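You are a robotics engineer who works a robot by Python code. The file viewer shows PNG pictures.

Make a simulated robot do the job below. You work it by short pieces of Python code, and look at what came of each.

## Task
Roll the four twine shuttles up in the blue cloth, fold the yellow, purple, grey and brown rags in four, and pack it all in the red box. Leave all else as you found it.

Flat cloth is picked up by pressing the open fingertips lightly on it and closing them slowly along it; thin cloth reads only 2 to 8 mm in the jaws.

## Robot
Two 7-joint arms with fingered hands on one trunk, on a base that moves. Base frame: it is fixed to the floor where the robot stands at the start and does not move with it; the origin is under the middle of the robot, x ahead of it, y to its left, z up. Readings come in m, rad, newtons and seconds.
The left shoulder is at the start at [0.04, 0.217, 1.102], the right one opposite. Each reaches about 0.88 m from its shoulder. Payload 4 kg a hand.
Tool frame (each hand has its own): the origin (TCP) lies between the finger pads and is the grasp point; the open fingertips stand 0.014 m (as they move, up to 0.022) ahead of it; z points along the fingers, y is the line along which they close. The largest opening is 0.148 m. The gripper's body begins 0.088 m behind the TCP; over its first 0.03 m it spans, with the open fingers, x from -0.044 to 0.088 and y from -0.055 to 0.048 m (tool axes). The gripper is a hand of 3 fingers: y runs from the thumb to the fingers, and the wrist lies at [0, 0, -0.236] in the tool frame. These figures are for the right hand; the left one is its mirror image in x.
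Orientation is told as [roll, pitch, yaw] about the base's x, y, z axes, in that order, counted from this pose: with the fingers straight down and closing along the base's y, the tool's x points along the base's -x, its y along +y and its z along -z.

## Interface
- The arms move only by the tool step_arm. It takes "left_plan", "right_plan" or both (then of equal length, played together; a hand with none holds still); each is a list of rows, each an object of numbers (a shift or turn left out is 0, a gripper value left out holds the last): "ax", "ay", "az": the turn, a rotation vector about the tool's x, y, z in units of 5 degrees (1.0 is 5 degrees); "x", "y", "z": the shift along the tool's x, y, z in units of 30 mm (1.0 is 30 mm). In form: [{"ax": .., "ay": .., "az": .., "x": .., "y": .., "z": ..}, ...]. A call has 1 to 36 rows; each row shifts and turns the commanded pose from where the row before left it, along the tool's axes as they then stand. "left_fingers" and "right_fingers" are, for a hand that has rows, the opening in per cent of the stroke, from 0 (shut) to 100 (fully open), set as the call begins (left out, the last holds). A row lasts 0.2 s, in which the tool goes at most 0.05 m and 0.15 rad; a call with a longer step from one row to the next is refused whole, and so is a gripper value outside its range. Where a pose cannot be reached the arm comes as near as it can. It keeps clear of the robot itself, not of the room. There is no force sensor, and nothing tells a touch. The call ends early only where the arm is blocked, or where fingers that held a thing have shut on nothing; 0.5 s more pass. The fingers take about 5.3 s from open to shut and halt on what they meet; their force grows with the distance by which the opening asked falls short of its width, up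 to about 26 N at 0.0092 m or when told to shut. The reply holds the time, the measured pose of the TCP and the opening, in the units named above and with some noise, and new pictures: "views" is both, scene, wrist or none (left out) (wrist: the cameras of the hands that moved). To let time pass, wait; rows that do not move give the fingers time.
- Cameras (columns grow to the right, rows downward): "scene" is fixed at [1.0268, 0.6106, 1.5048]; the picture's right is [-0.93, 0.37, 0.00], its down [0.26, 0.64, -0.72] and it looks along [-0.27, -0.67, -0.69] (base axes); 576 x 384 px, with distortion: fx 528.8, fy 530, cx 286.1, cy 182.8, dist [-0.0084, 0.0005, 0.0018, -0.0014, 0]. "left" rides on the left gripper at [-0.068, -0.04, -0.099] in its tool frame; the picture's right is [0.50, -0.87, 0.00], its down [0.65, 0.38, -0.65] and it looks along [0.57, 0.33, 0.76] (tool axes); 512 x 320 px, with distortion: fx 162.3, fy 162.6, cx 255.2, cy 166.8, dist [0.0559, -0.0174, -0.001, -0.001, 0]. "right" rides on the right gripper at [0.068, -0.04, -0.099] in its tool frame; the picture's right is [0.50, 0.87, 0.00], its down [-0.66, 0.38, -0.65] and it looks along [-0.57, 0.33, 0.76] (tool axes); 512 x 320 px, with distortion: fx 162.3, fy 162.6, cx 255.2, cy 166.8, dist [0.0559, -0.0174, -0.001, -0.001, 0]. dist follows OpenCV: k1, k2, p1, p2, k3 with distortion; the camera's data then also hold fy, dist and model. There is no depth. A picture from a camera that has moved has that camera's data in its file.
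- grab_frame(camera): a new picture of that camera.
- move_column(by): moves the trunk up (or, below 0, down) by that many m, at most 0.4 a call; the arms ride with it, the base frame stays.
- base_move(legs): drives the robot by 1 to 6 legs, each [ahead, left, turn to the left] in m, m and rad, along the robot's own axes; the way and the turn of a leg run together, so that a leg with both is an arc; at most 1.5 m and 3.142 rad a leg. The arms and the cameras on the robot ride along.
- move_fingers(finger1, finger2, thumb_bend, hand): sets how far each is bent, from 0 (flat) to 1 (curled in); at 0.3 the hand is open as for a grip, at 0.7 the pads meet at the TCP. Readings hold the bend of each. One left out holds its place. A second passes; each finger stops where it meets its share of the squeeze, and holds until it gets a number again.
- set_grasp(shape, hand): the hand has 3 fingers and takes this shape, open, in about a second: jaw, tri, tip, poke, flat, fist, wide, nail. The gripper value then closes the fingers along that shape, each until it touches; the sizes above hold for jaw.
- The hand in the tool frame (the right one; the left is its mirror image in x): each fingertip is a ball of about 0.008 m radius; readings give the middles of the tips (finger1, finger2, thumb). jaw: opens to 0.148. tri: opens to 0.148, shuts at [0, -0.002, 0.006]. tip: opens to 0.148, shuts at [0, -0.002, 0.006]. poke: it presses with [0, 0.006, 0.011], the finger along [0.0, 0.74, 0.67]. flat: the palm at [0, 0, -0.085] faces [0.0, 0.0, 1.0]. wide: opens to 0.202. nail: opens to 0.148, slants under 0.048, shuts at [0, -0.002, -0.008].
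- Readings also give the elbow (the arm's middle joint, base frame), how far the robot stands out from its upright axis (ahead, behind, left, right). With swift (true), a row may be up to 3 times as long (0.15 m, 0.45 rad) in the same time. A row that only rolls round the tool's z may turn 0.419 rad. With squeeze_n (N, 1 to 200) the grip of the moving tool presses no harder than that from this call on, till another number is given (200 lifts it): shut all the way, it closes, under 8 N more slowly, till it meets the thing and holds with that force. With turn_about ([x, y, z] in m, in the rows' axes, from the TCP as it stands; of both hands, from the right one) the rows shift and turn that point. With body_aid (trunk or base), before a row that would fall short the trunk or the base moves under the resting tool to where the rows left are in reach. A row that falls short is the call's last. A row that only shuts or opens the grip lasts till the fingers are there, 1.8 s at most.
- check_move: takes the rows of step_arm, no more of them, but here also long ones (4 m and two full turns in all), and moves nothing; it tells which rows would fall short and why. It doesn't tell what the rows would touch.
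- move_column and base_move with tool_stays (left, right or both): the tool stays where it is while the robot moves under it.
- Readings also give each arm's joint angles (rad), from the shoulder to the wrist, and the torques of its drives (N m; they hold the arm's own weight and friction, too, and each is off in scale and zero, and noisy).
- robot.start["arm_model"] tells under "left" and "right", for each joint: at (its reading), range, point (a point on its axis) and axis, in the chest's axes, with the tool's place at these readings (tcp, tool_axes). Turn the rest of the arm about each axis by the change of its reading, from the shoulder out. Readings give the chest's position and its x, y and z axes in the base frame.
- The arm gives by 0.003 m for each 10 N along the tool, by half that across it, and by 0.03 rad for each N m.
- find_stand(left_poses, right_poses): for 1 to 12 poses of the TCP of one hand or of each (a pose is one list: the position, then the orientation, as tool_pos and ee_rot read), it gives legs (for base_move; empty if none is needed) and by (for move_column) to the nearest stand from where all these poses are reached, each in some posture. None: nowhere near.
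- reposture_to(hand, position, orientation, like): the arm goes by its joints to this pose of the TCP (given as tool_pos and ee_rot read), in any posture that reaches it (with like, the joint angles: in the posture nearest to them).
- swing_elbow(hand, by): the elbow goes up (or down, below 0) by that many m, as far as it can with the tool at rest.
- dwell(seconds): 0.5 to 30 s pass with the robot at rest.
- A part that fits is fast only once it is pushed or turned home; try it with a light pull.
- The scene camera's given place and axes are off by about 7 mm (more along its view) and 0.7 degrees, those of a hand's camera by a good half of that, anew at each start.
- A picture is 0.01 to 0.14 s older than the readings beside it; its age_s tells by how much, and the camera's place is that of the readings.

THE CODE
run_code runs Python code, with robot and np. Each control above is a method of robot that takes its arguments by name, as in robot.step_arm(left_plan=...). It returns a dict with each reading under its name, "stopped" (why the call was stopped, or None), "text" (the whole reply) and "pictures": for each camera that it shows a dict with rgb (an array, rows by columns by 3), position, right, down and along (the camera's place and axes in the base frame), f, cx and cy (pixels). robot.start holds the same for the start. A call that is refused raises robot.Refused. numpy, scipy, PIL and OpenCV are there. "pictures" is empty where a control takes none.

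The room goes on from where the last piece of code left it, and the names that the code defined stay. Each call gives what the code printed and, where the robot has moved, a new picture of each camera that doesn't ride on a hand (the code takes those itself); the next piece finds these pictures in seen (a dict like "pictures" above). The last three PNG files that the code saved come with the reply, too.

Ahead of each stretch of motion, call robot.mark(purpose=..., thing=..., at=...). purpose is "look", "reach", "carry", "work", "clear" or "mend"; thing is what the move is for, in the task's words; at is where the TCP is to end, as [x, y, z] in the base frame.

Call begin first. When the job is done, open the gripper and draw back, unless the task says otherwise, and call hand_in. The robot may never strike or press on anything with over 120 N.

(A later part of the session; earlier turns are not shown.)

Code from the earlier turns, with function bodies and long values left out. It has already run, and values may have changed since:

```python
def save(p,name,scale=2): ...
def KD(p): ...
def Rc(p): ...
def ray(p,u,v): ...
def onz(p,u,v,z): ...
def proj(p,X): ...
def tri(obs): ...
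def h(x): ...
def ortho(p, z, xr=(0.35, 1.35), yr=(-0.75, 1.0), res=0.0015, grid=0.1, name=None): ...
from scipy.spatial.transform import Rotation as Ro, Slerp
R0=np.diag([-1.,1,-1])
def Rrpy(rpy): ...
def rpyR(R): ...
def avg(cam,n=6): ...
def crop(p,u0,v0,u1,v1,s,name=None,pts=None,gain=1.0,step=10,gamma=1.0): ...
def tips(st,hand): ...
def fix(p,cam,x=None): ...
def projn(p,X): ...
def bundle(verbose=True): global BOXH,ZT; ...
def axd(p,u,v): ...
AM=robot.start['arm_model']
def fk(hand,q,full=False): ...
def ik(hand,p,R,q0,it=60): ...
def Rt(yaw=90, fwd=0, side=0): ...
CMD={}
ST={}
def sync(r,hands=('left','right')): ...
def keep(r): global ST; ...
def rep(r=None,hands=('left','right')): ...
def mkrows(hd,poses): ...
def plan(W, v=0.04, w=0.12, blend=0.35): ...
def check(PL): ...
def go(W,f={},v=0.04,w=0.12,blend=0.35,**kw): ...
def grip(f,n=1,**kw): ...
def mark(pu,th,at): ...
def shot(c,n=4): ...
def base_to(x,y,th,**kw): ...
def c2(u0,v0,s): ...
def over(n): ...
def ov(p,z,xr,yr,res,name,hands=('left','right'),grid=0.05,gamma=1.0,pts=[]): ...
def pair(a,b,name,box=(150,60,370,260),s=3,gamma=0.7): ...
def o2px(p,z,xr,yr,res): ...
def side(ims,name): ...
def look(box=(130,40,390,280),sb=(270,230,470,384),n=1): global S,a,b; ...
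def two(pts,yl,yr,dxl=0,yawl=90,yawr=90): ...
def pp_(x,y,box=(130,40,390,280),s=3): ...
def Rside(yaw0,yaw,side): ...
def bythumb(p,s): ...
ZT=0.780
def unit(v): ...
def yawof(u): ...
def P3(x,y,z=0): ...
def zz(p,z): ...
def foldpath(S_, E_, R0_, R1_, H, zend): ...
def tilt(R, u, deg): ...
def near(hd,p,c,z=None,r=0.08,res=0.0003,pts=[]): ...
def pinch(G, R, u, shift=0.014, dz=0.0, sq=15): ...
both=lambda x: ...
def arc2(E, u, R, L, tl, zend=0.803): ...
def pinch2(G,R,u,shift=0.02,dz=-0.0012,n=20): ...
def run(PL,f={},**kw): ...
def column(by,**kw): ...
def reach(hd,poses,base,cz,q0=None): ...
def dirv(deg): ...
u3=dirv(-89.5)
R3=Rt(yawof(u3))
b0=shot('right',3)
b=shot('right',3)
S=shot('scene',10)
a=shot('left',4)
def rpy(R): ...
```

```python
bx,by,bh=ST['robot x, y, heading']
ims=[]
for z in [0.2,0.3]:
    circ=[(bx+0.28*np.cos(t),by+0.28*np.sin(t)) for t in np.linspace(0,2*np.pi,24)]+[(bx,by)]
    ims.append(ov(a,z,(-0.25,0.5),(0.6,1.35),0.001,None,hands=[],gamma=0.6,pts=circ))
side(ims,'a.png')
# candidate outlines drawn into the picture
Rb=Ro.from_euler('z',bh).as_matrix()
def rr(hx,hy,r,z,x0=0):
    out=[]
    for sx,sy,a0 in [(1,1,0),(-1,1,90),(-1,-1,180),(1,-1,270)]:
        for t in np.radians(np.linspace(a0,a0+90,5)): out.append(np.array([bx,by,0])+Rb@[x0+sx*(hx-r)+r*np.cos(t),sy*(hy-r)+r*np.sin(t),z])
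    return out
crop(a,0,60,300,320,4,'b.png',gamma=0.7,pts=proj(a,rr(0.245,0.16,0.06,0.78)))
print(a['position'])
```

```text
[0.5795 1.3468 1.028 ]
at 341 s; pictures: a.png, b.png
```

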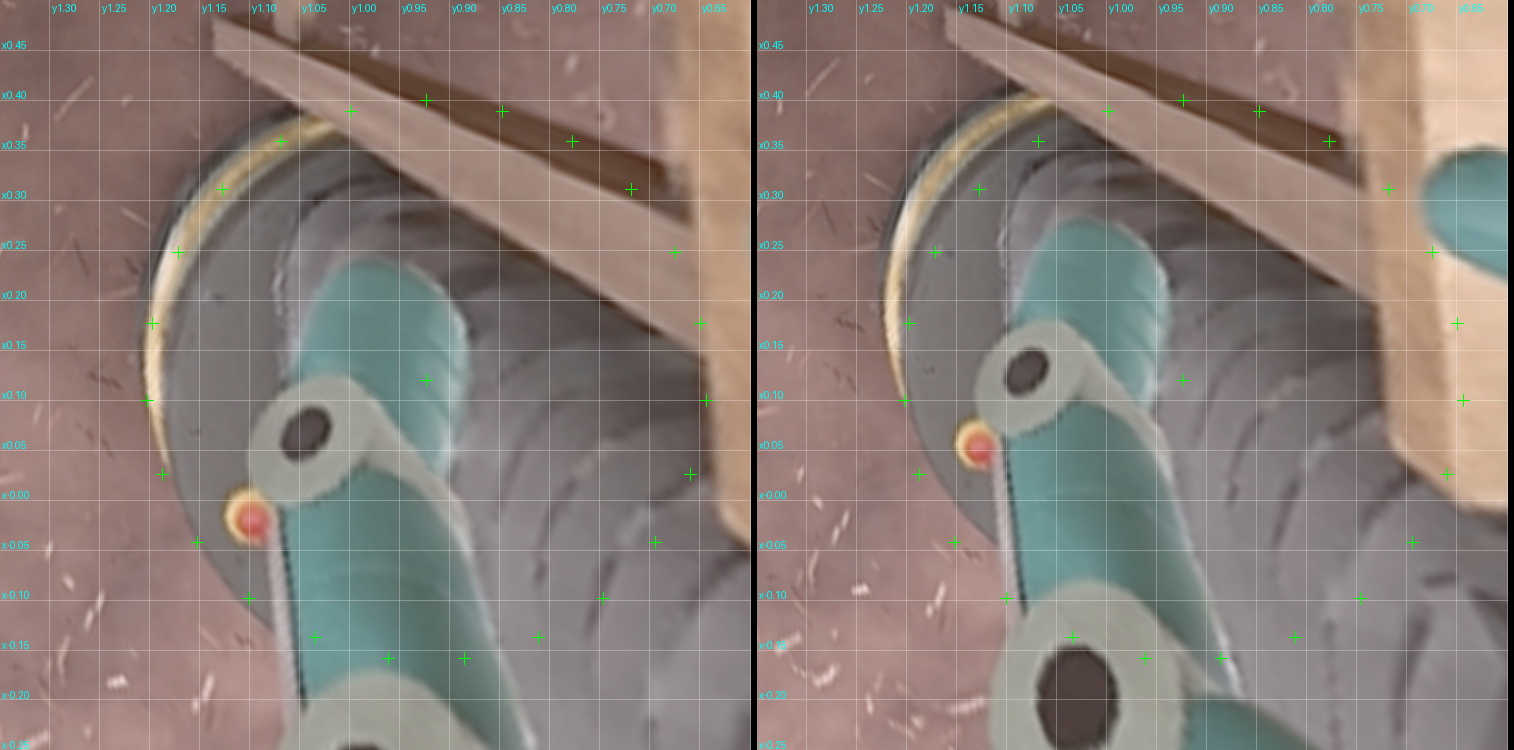

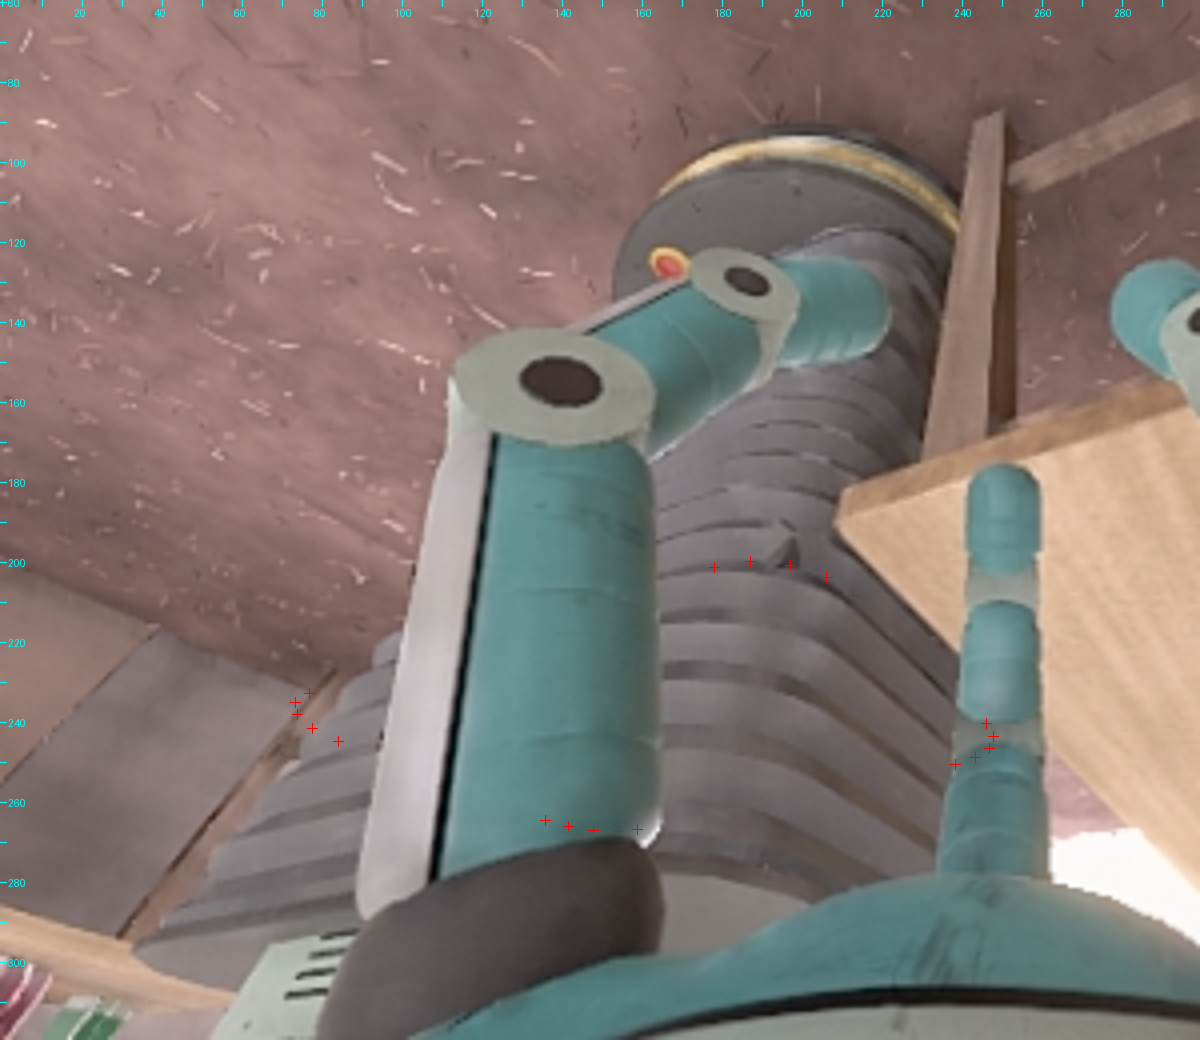

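```python
print(onz(S,477,22,0))
bs=(0.225,-0.30,np.radians(60))
for yaw in [0,20,90]:
    print(yaw,reach('right',[(np.array([0.75,-0.2,0.94]),Rt((70+yaw)/2)),(np.array([0.98,-0.36,0.92]),Rt(yaw)),(np.array([1.03,-0.39,0.792]),Rt(yaw)),(np.array([0.95,-0.35,1.15]),Rt(yaw,30))],bs,1.057))
mark('reach','grey rag',[1.03,-0.39,0.792])
r=base_to(*bs); rep(); print(r['stopped'])
```

```text
[-1.1362 -1.6442  0.    ]
0 ['0:j3 0.38', '0:j3 0.23', '0:j3 0.03', '0:j5 0.18']
20 ['0:j3 0.37', '0:j3 0.20', '0:j3 0.03', '0:j5 0.18']
90 ['0:j3 0.33', '0:j3 0.16', '0:j3 0.03', '0:j5 0.18']
t 347.8 stopped: None base [0.2189, -0.2921, 1.04] chest [0.2217, -0.2882, 1.0582]
left [0.1776 0.261  0.9287] [  0.2   0.2 155.3] w 0.0504 err mm [0. 0. 0.] deg [0. 0. 0.]
   tips [[-0.0279, 0.0171, 0.0059], [0.0294, 0.015, 0.0061], [-0.0001, -0.0329, 0.0062]] bend [0.57, 0.56, 0.57]
   q [2.021, 0.986, -1.841, 1.864, -1.946, 1.958, 0.309] tq [11.06, -2.72, 7.33, -1.71, 0.01, -0.01, 0.09] elbow [-0.091, 0.175, 1.15]
right [0.6048 0.0682 0.8944] [-0.2 -0.1 65.2] w 0.0735 err mm [0. 0. 0.] deg [0. 0. 0.]
   tips [[0.0396, 0.0223, 0.0062], [-0.0389, 0.0232, 0.0064], [0.0001, -0.0455, 0.0065]] bend [0.5, 0.5, 0.5]
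   q [1.974, 0.534, -1.944, 1.714, -1.745, 1.642, 2.063] tq [18.16, -0.33, 6.98, -0.56, 0.08, 0.05, 0.03] elbow [0.722, -0.185, 1.178]
None
at 348 s; pictures: scene
```

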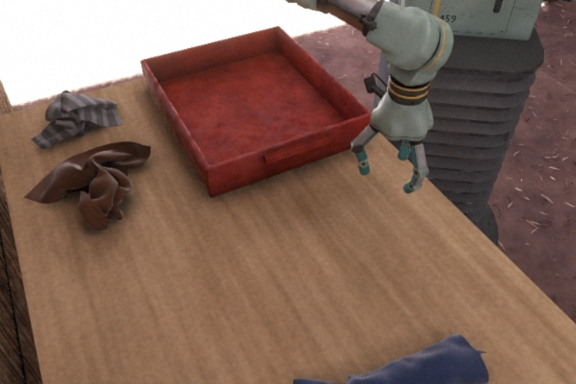

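```python
W={'right':[(np.array([0.80,-0.13,0.935]),Rt(40)),(np.array([0.985,-0.37,0.915]),Rt(5))]}
PLN=plan(W,v=0.04); c=check(plan({'right':W['right']+[(np.array([1.03,-0.39,0.792]),Rt(5))]},v=0.04))
if 'every row is in reach' in c['text']:
    n=len(PLN['right'])
    run({'right':PLN['right'][:n-3]},{'right':36}); b0=shot('right',3)
    run({'right':PLN['right'][n-3:]}); rep(hands=['right'])
    b=shot('right',4); crop(b,0,0,512,320,2,'a.png',gamma=0.8); crop(b0,0,0,512,320,2,'b.png',gamma=0.8)
    ov(b,ZT+0.003,(0.88,1.25),(-0.6,-0.2),0.0005,'c.png',gamma=0.7)
```

```text
18 rows: every row is in reach
right fingertips at the last pose, as now bent (base frame): [[0.989, -0.37, 0.785], [1.067, -0.364, 0.785], [1.034, -0.435, 0.785]]
t 352.8 stopped: None base [0.2188, -0.292, 1.04] chest [0.2228, -0.2906, 1.0592]
right [ 0.9848 -0.3702  0.9135] [0.  0.3 5.1] w 0.0532 err mm [-0.2 -0.2 -1.5] deg [-0.   0.3  0.1]
   tips [[0.0303, 0.0185, 0.0058], [-0.0301, 0.0168, 0.0063], [-0.001, -0.0351, 0.0058]] bend [0.56, 0.56, 0.55]
   q [2.416, 1.545, -2.119, 1.222, -2.534, 2.36, 1.3] tq [6.04, -13.5, 6.18, 1.43, 0.02, 0.12, -0.07] elbow [0.759, -0.522, 1.076]
at 353 s; pictures: scene, a.png, b.png, c.png
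```

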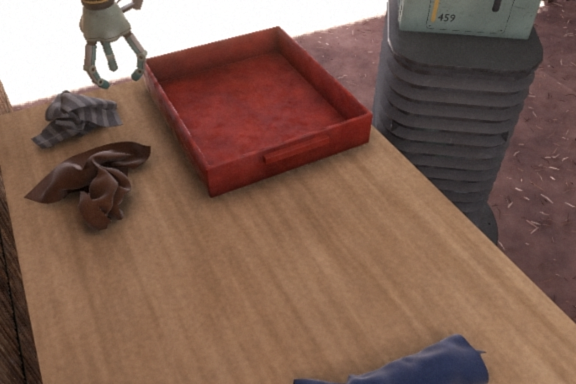

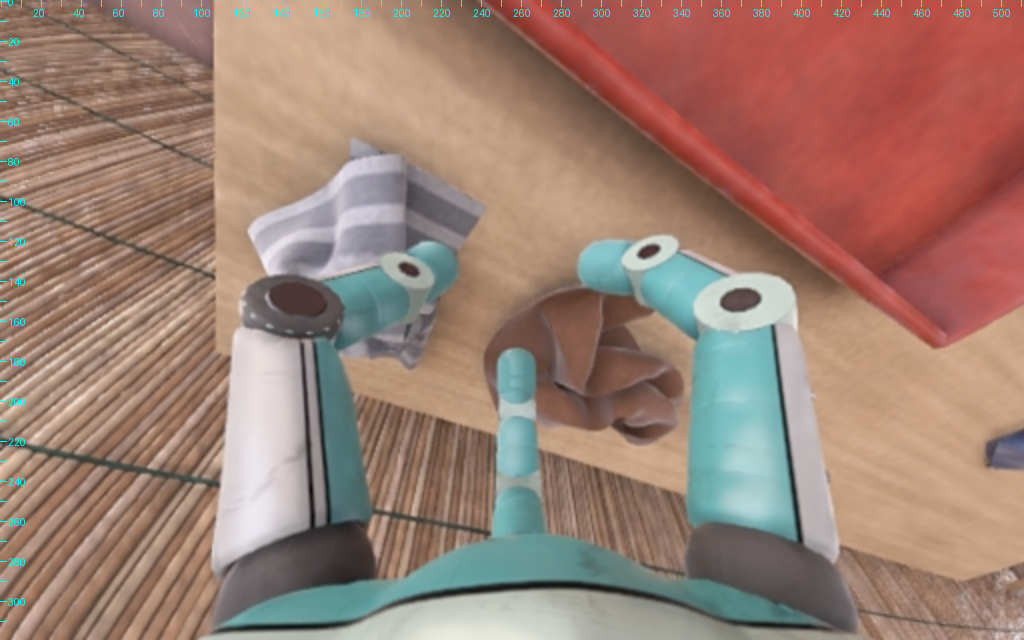

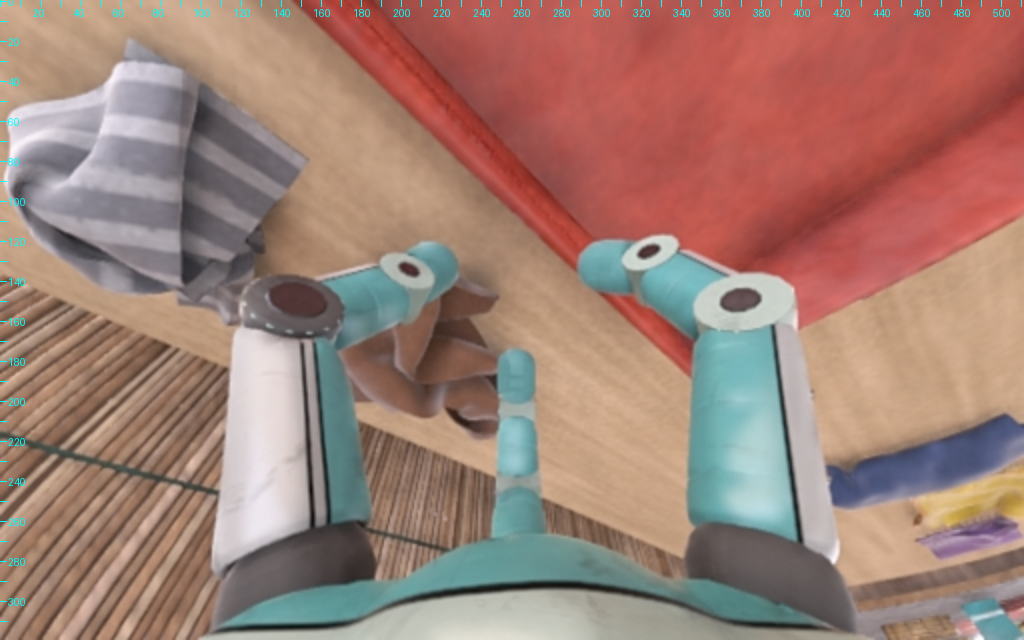

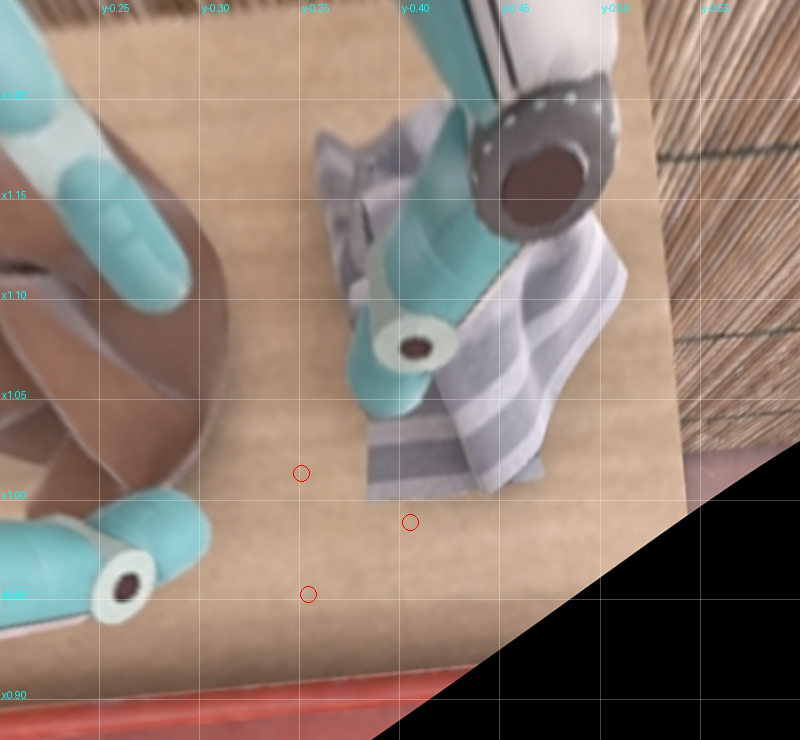

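```python
side([crop(b0,40,10,170,170,6,gamma=0.9),crop(b,140,55,260,190,6,gamma=0.9)],'a.png')
print(tri([(b0,153.5,79.5),(b,242.5,104),(S,122,123.3)]))
print(tri([(b0,64,19),(b,175,68.5)]))
print(tri([(b0,90,142),(S,68,111.5)]))
```

```text
(array([ 1.0007, -0.3831,  0.7819]), [0.0014, 0.0001, 0.0015])
(array([ 1.0125, -0.4718,  0.7833]), [0.0005, 0.0005])
(array([ 1.0999, -0.3902,  0.8374]), [0.0008, 0.0008])
at 353 s; pictures: a.png
```

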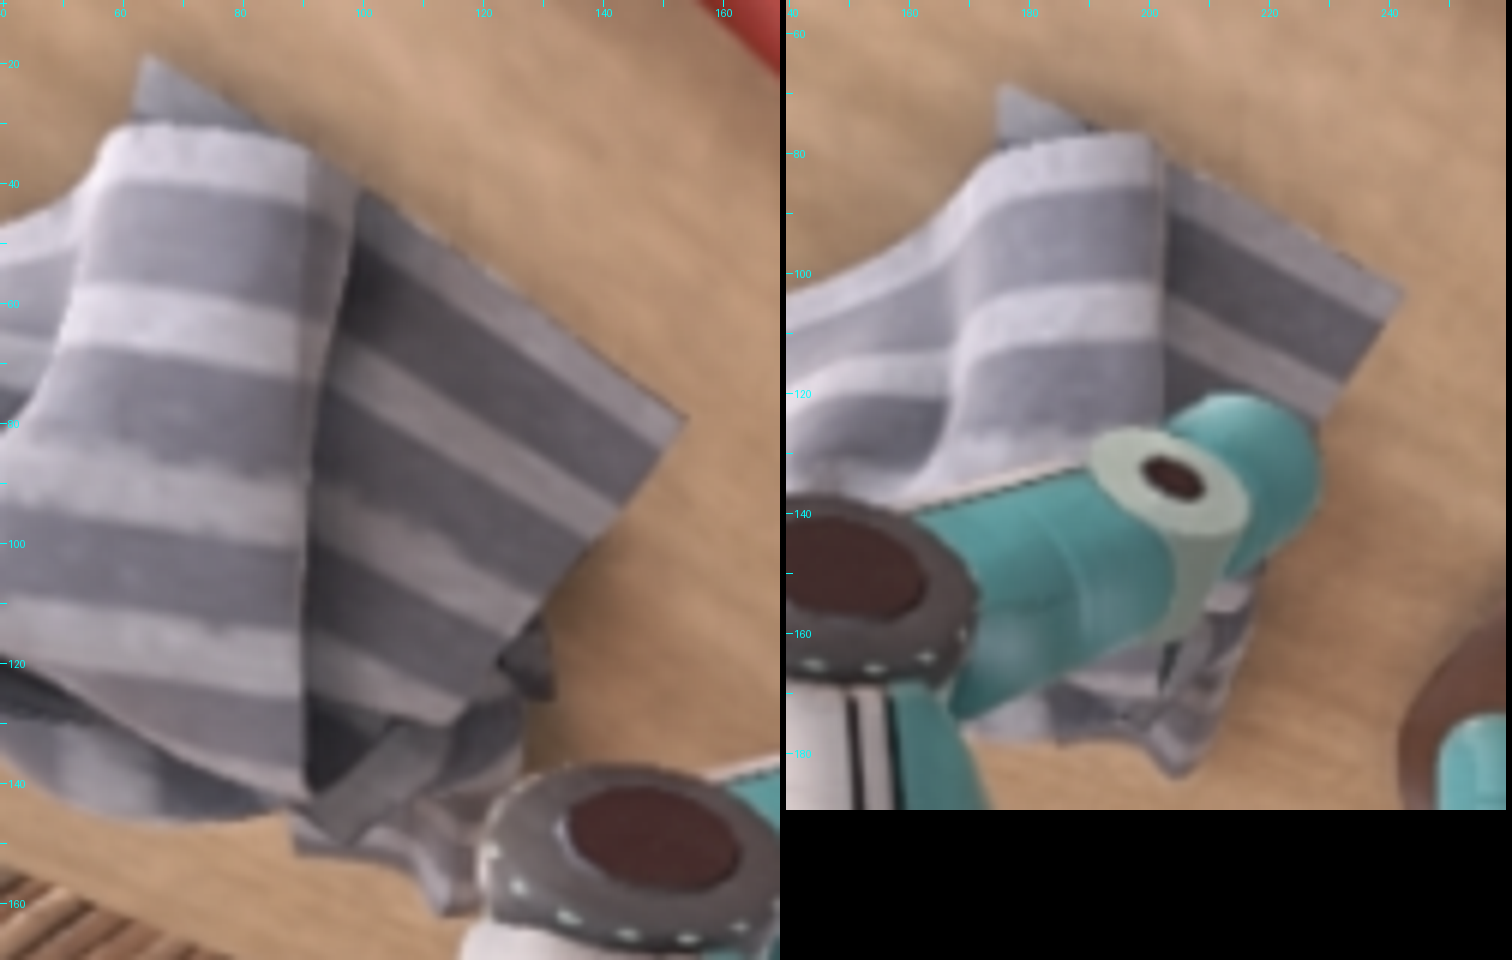

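```python
u4=dirv(-90); R4=Rt(0); R4p=tilt(R4,u4,1.5); g4=np.array([1.024,-0.390,0])
go({'right':[(zz(g4+[0,0.003,0],0.835),R4p),(zz(g4,0.802),R4p),(zz(g4,0.7925),R4p)]},{'right':30},v=[0.025,0.012,0.004]); rep(hands=['right'])
b=shot('right',3); S=shot('scene',3)
side([near('right',b,g4),crop(b,150,60,370,240,3,gamma=0.8)],'a.png'); crop(S,20,20,200,160,6,'b.png',gamma=0.7)
```

```text
t 355.0 stopped: None base [0.2188, -0.292, 1.04] chest [0.2214, -0.2907, 1.0593]
right [ 1.0239 -0.3905  0.7958] [ 1.5  0.  -0.1] w 0.043 err mm [-0.1 -0.5  3.3] deg [-0.   0.  -0.1]
   tips [[0.0258, 0.015, 0.0055], [-0.0265, 0.016, 0.0059], [0.0, -0.0299, 0.0058]] bend [0.58, 0.58, 0.58]
   q [2.016, 1.501, -2.196, 0.983, -1.943, 1.709, 1.553] tq [4.58, -6.73, 4.17, 0.83, 0.84, 0.23, 0.09] elbow [0.767, -0.506, 1.066]
at 355 s; pictures: scene, a.png, b.png
```

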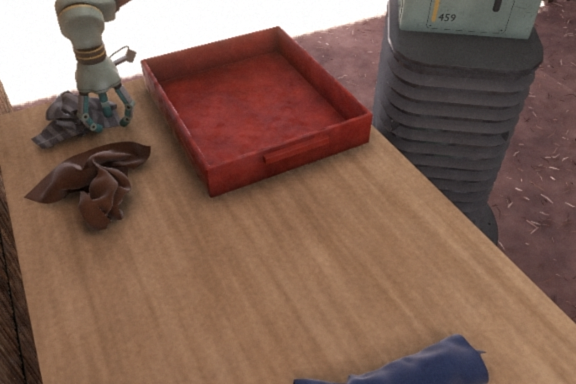

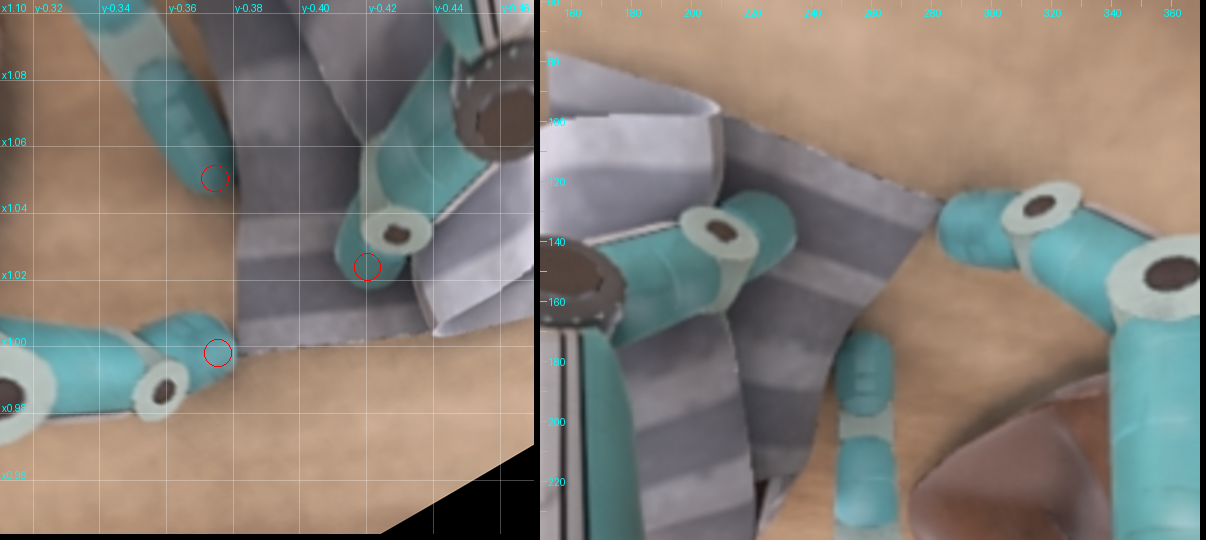

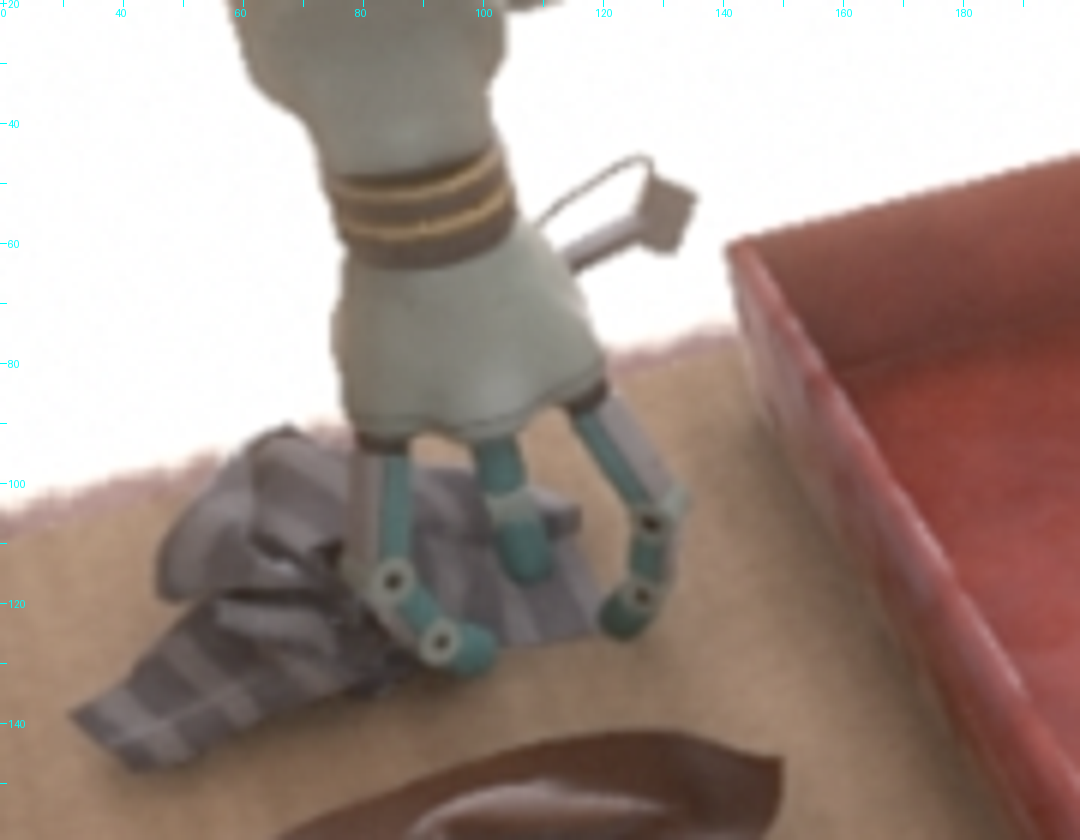

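```python
run(plan({'right':[(zz(g4+0.005*u4,0.7925),R4p)]},v=0.005/12),{'right':0},squeeze_n=6); rep(hands=['right'])
b=shot('right',3); S=shot('scene',3)
side([near('right',b,g4),crop(b,170,70,350,220,4,gamma=0.8)],'a.png'); crop(S,60,80,150,150,10,'b.png',gamma=0.7)
```

```text
t 359.4 stopped: None base [0.2188, -0.292, 1.04] chest [0.2217, -0.2902, 1.0592]
right [ 1.0238 -0.3922  0.7954] [ 1.9 -0.1 -0.1] w 0.0049 err mm [-0.2  2.8  2.9] deg [ 0.4 -0.1 -0.1]
   tips [[0.0052, 0.0033, 0.0054], [-0.0089, 0.0055, 0.0075], [0.0005, -0.0119, 0.0049]] bend [0.71, 0.68, 0.67]
   q [2.018, 1.51, -2.189, 0.984, -1.944, 1.709, 1.546] tq [4.3, -4.33, 3.38, 0.12, -0.46, 0.16, -0.04] elbow [0.765, -0.509, 1.065]
at 359 s; pictures: scene, a.png, b.png
```

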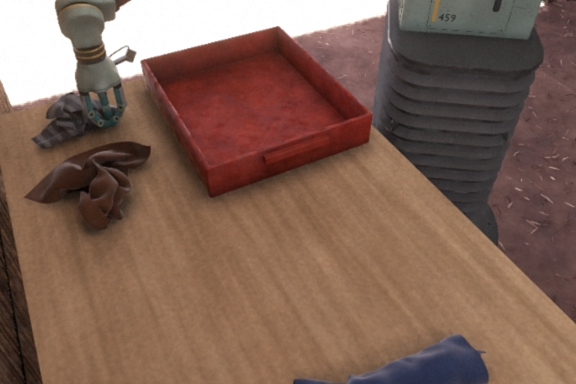

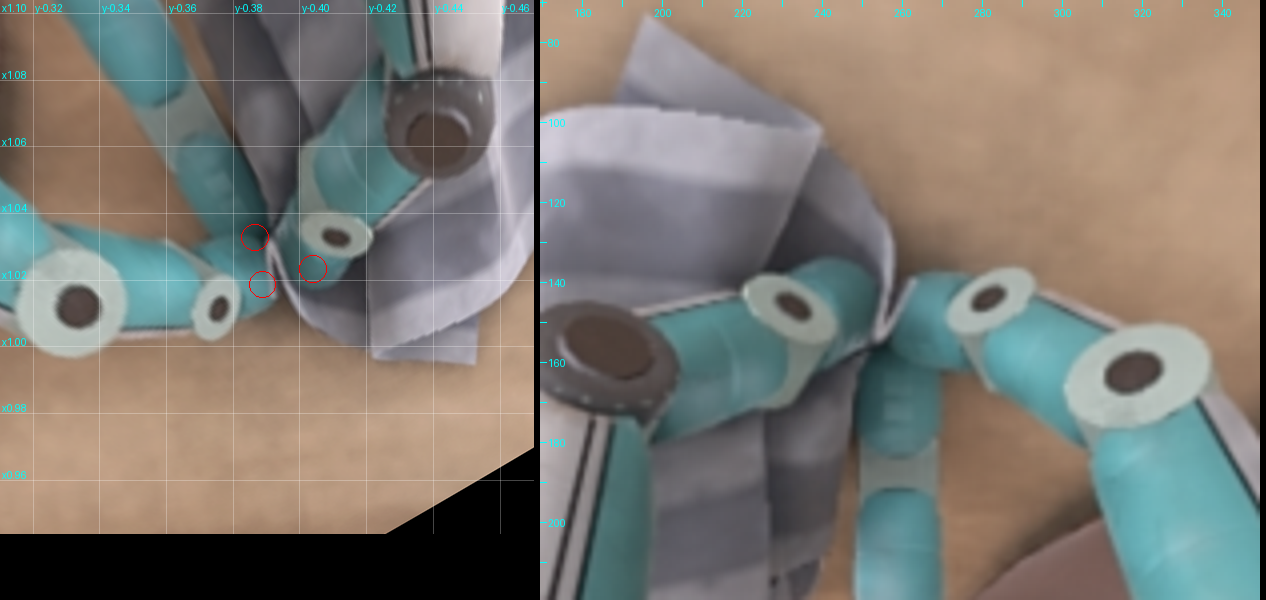

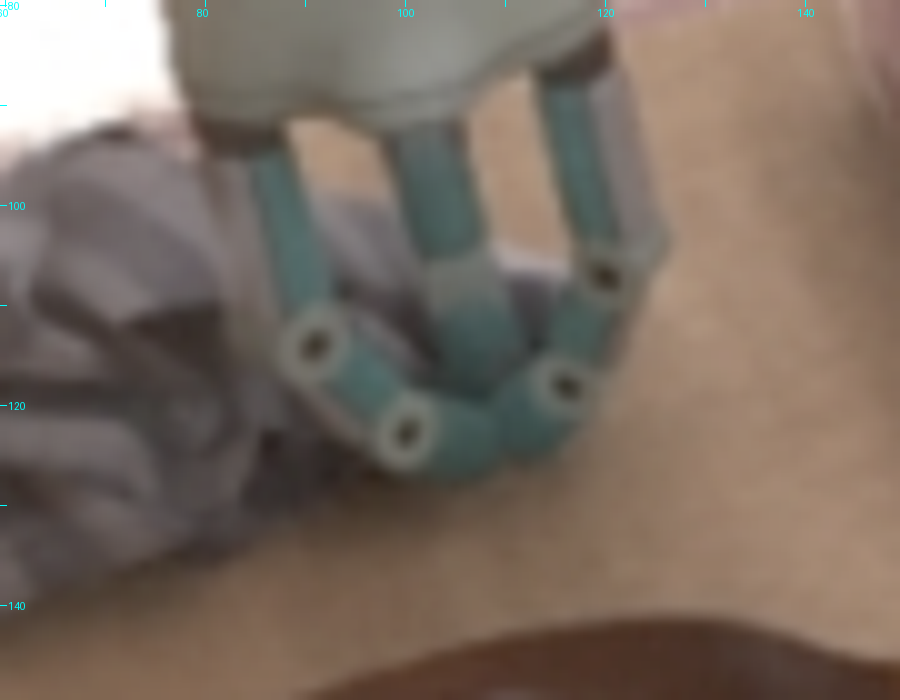

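```python
def body(p,R=None,base=None):
    bx,by,bh=base or ST['robot x, y, heading']; Rb=Ro.from_euler('z',bh).as_matrix()
    return (np.array([bx,by,0])+Rb@np.array(p,float), None if R is None else Rb@R)
grip({'right':0},squeeze_n=18)
mark('carry','grey rag',[0.68,0.05,1.25])
W1=[(np.array([1.024,-0.395,0.83]),R4p),(np.array([1.025,-0.405,0.98]),Rt(15,8)),(np.array([1.02,-0.40,1.14]),Rt(45,30)),(np.array([1.0,-0.38,1.28]),Rt(75,52))]
W2=[(np.array([0.80,-0.13,1.30]),Ro.from_euler('z',30,degrees=True).as_matrix()@Rt(88,52)),body([0.47,-0.10,1.28],Rt(90,50))]
c=check(plan({'right':W1+W2},v=0.045))
if 'every row is in reach' in c['text']:
    go({'right':W1},v=[0.012,0.03,0.04,0.04]); rep(hands=['right'])
    b=shot('right',3); S=shot('scene',3)
    crop(b,0,0,512,320,2,'a.png',gamma=0.8); crop(S,0,0,200,160,5,'b.png',gamma=0.7)
```

```text
30 rows: right hand would fall short: row 7, 8, 9, 10, 12, 14, 29, 30 (row 7: joint 1, 5 at its end (1 is at the shoulder); short by 0.019 m and 0.087 rad; another posture of the arm reaches the last pose; with body_aid the robot looks for a place from which the rows are in reach)
right fingertips at the last pose, as now bent (base frame): [[0.548, 0.062, 1.273], [0.538, 0.065, 1.272], [0.549, 0.072, 1.286]]
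at 360 s; pictures: scene
```

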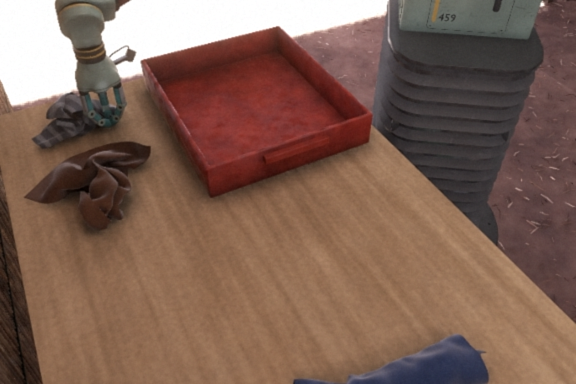

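```python
bs=tuple(ST['robot x, y, heading'])
W1=[(np.array([1.024,-0.395,0.83]),R4p),(np.array([1.02,-0.40,0.925]),Rt(20,0))]
W2=[(np.array([0.93,-0.31,1.24]),Rt(55,12)),(np.array([0.78,-0.14,1.29]),Ro.from_euler('z',30,degrees=True).as_matrix()@Rt(70,22)),body([0.47,-0.10,1.28],Rt(90,25))]
c=check(plan({'right':W1+[(p-[0,0,0.25],R) for p,R in W2]},v=0.045))
if 'every row is in reach' in c['text']:
    go({'right':W1},v=[0.012,0.03]); b0=shot('right',2)
    column(0.25); rep(hands=['right'])
    b=shot('right',3); S=shot('scene',3)
    side([crop(b0,100,0,400,320,2,gamma=0.8),crop(b,100,0,400,320,2,gamma=0.8)],'a.png'); crop(S,0,0,200,160,5,'b.png',gamma=0.7)
```

```text
23 rows: every row is in reach
right fingertips at the last pose, as now bent (base frame): [[0.546, 0.06, 1.023], [0.536, 0.063, 1.023], [0.549, 0.074, 1.031]]
t 365.9 stopped: None base [0.2188, -0.292, 1.04] chest [0.2238, -0.29, 1.3082]
right [ 1.0207 -0.4006  1.1724] [ 0.3  0.3 19.8] w 0.0042 err mm [0. 0. 0.] deg [0. 0. 0.]
   tips [[0.0045, 0.0019, 0.0061], [-0.0049, 0.0055, 0.0051], [0.0005, -0.0119, 0.0049]] bend [0.71, 0.71, 0.67]
   q [2.335, 1.471, -2.059, 0.946, -2.522, 2.318, 0.857] tq [7.54, -13.24, 5.54, 1.56, 0.01, 0.15, -0.1] elbow [0.766, -0.503, 1.342]
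at 368 s; pictures: scene, a.png, b.png
```

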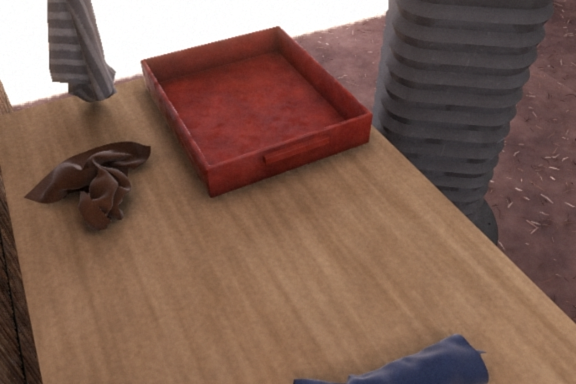

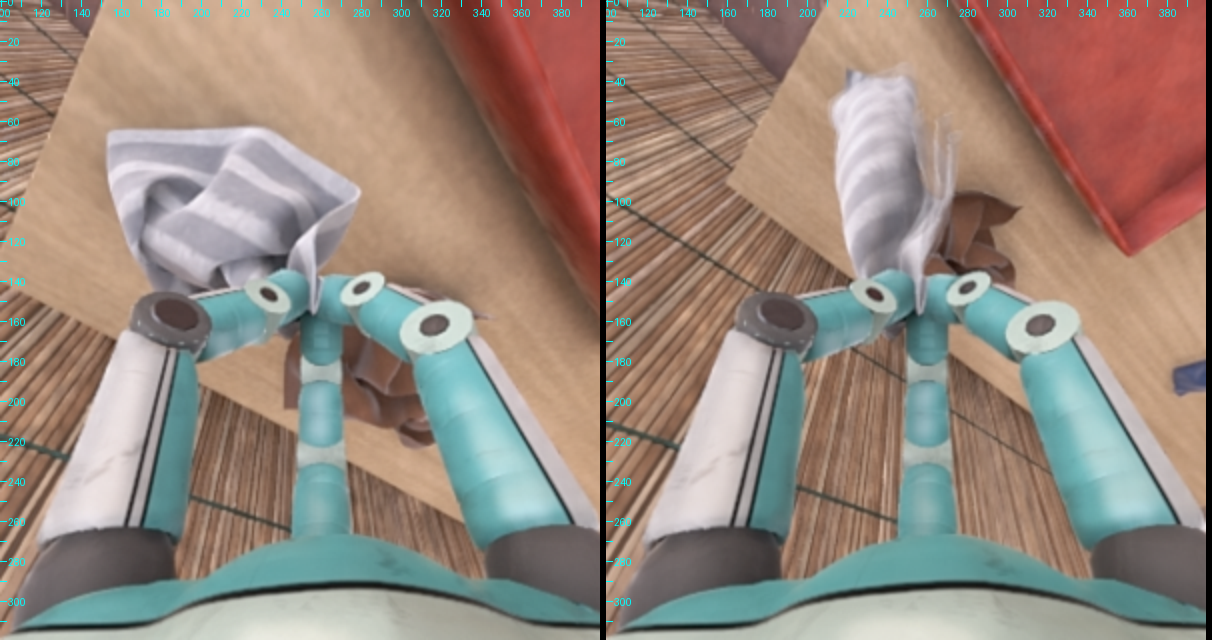

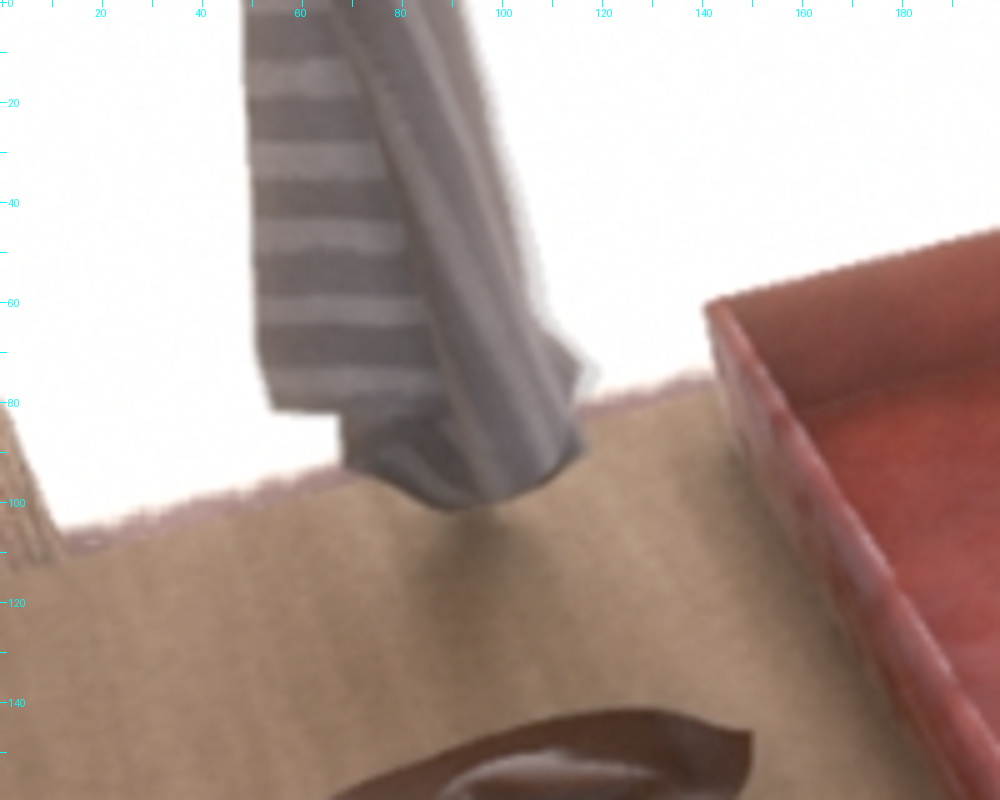

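```python
W2=[(np.array([0.95,-0.34,1.235]),Rt(50,10)),(np.array([0.78,-0.14,1.245]),Ro.from_euler('z',30,degrees=True).as_matrix()@Rt(70,18)),body([0.47,-0.10,1.22],Rt(90,20))]
go({'right':W2},v=0.035)
WS=(0.198,0.115,0.083)
r=base_to(*WS); rep(); print(r['stopped'])
robot.dwell(seconds=0.5) if 0 else None
S=shot('scene',3); a=shot('left',3)
save(S,'a.png'); crop(a,0,0,512,320,2,'b.png',gamma=0.8)
```

```text
t 379.1 stopped: None base [0.1992, 0.1166, 0.078] chest [0.2033, 0.1174, 1.3072]
left [0.6261 0.469  1.1805] [  0.1   0.1 100.4] w 0.0504 err mm [0. 0. 0.] deg [0. 0. 0.]
   tips [[-0.0279, 0.0171, 0.0059], [0.0294, 0.015, 0.0061], [-0.0001, -0.0329, 0.0062]] bend [0.57, 0.56, 0.57]
   q [2.033, 0.986, -1.85, 1.869, -1.939, 1.955, 0.312] tq [9.52, -2.66, 6.8, -1.85, -0.05, -0.05, 0.14] elbow [0.402, 0.641, 1.401]
right [0.6727 0.0584 1.219 ] [-20.4   0.4  94.9] w 0.0038 err mm [0. 0. 0.] deg [0. 0. 0.]
   tips [[0.0054, 0.001, 0.0051], [-0.0045, 0.0033, 0.0045], [0.0005, -0.0119, 0.0049]] bend [0.71, 0.71, 0.67]
   q [2.019, 0.522, -1.665, 2.079, -2.093, 1.806, 0.981] tq [15.01, -1.05, 6.32, -1.1, -0.27, -0.16, -0.02] elbow [0.569, -0.226, 1.449]
None
at 381 s; pictures: scene, a.png, b.png
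```

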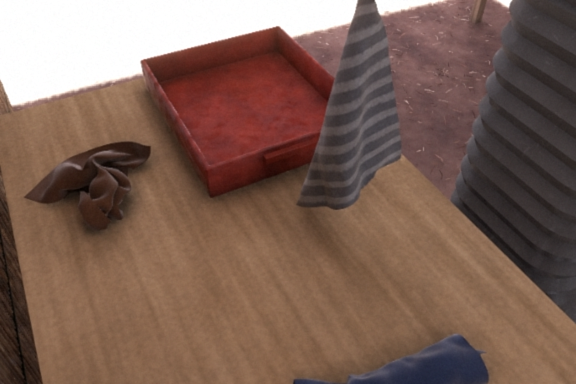

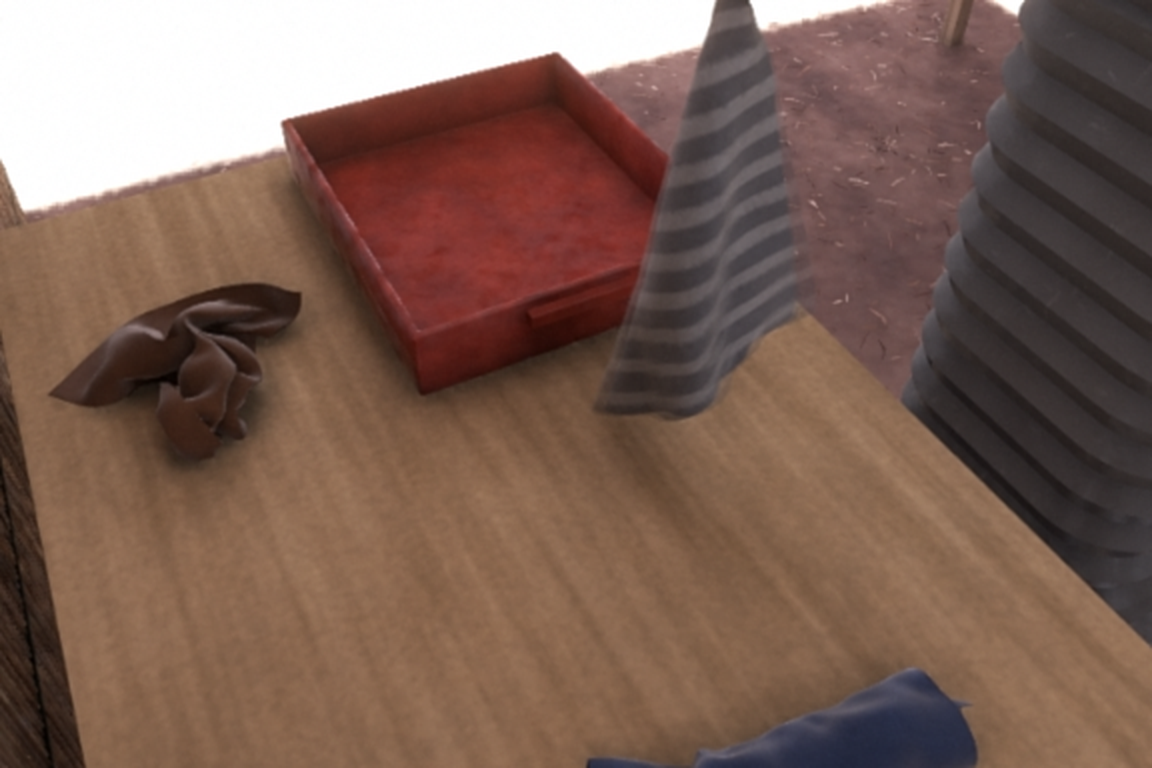

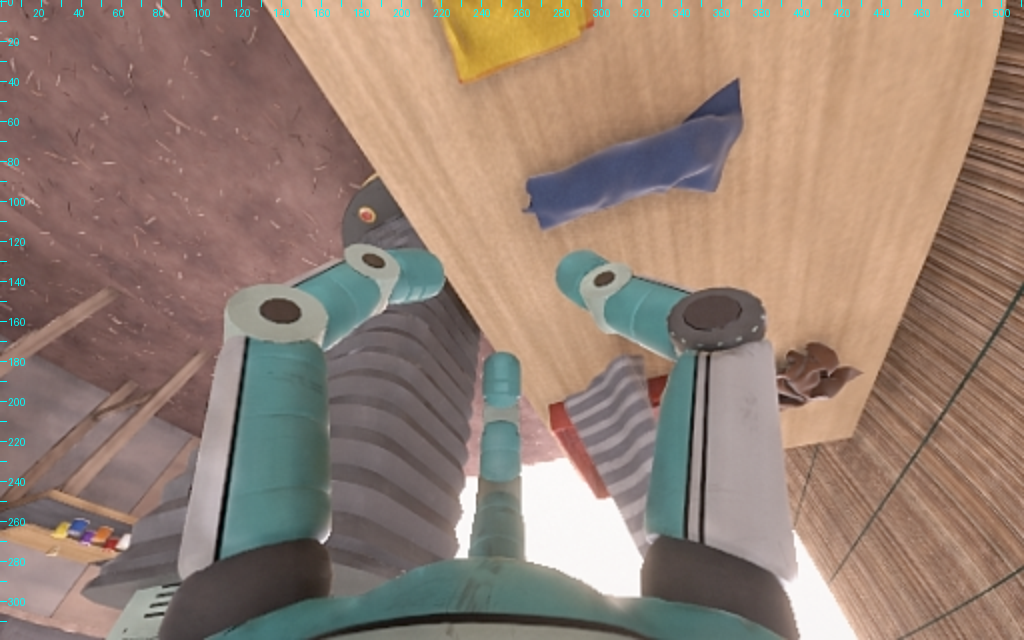

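```python
import time
time.sleep(2.5)
S=shot('scene',2); a=shot('left',2); b=shot('right',2)
S2=shot('scene',1)
print(np.abs(S['rgb'].astype(int)-S2['rgb'])[0:230,280:420].mean())
crop(S,270,0,430,230,4,'a.png',gamma=0.7); side([crop(a,260,160,360,290,6,gamma=0.8),crop(b,150,0,350,260,3,gamma=0.8)],'b.png')
```

```text
1.2225672877846792
at 382 s; pictures: a.png, b.png
```

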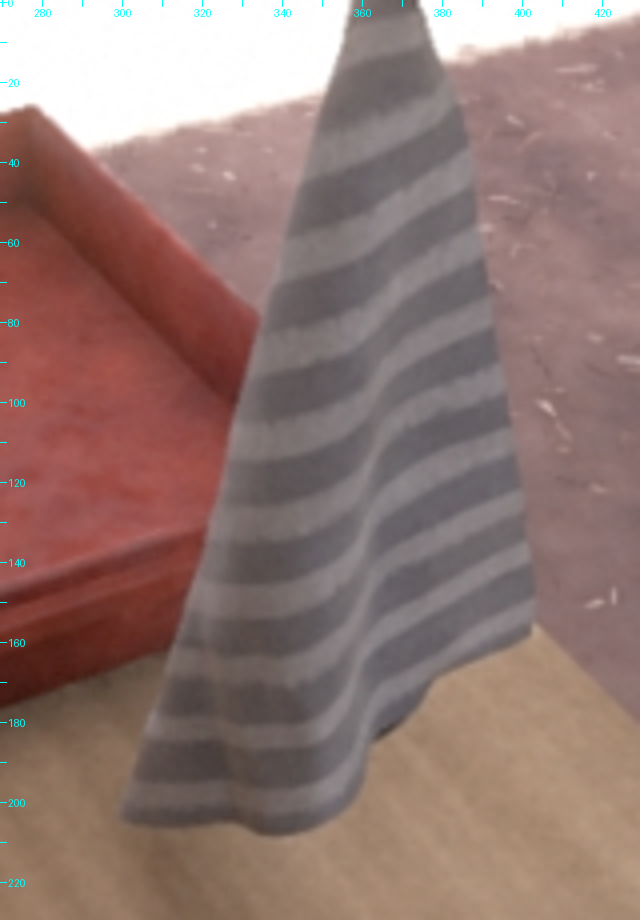

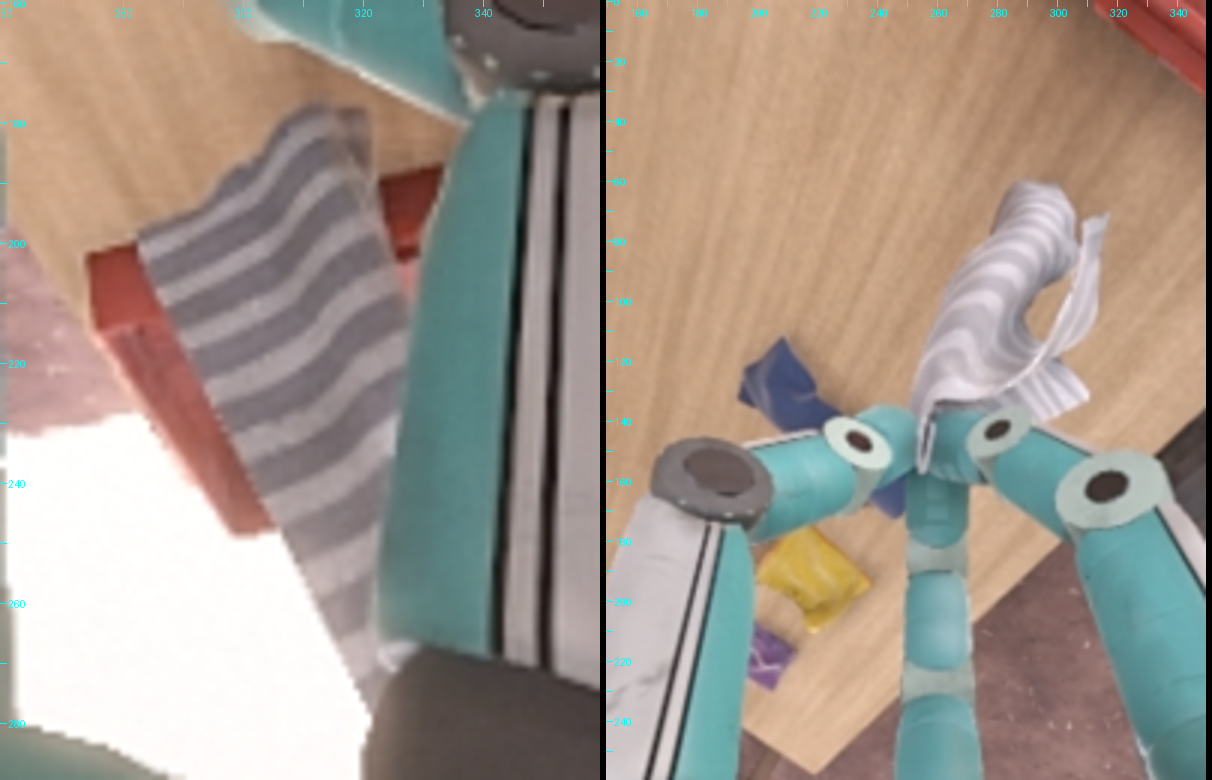

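```python
T=np.array(ST['right_tool_pos'])
for obs in [[(S,403,157),(a,282.3,198.3),(b,310,132)],[(S,299.3,204.5),(a,320.3,177.5)],[(S,341,208),(a,312,176.5)],[(S,401,135),(a,287,209.5)],[(S,399,108),(a,294,223)],[(S,377,170),(a,297,192)]]:
    X,e=tri(obs); print(X,e,np.linalg.norm(X-T).round(3),proj(b,X).round(0))
crop(b,240,40,340,160,8,'a.png',gamma=1.2)
```

```text
[0.599  0.0852 0.9295] [0.0014, 0.0012, 0.0007] 0.3 [[310. 132.]]
[0.7534 0.02   0.8163] [0.0009, 0.0009] 0.412 [[287.  61.]]
[0.7151 0.0993 0.872 ] [0.0003, 0.0003] 0.352 [[274. 100.]]
[0.607  0.0778 0.9717] [0.0016, 0.0016] 0.257 [[310. 133.]]
[0.6196 0.0766 1.0235] [0.0041, 0.0041] 0.203 [[305. 136.]]
[0.6515 0.092  0.9229] [0.0028, 0.0028] 0.299 [[292. 119.]]
at 382 s; pictures: a.png
```

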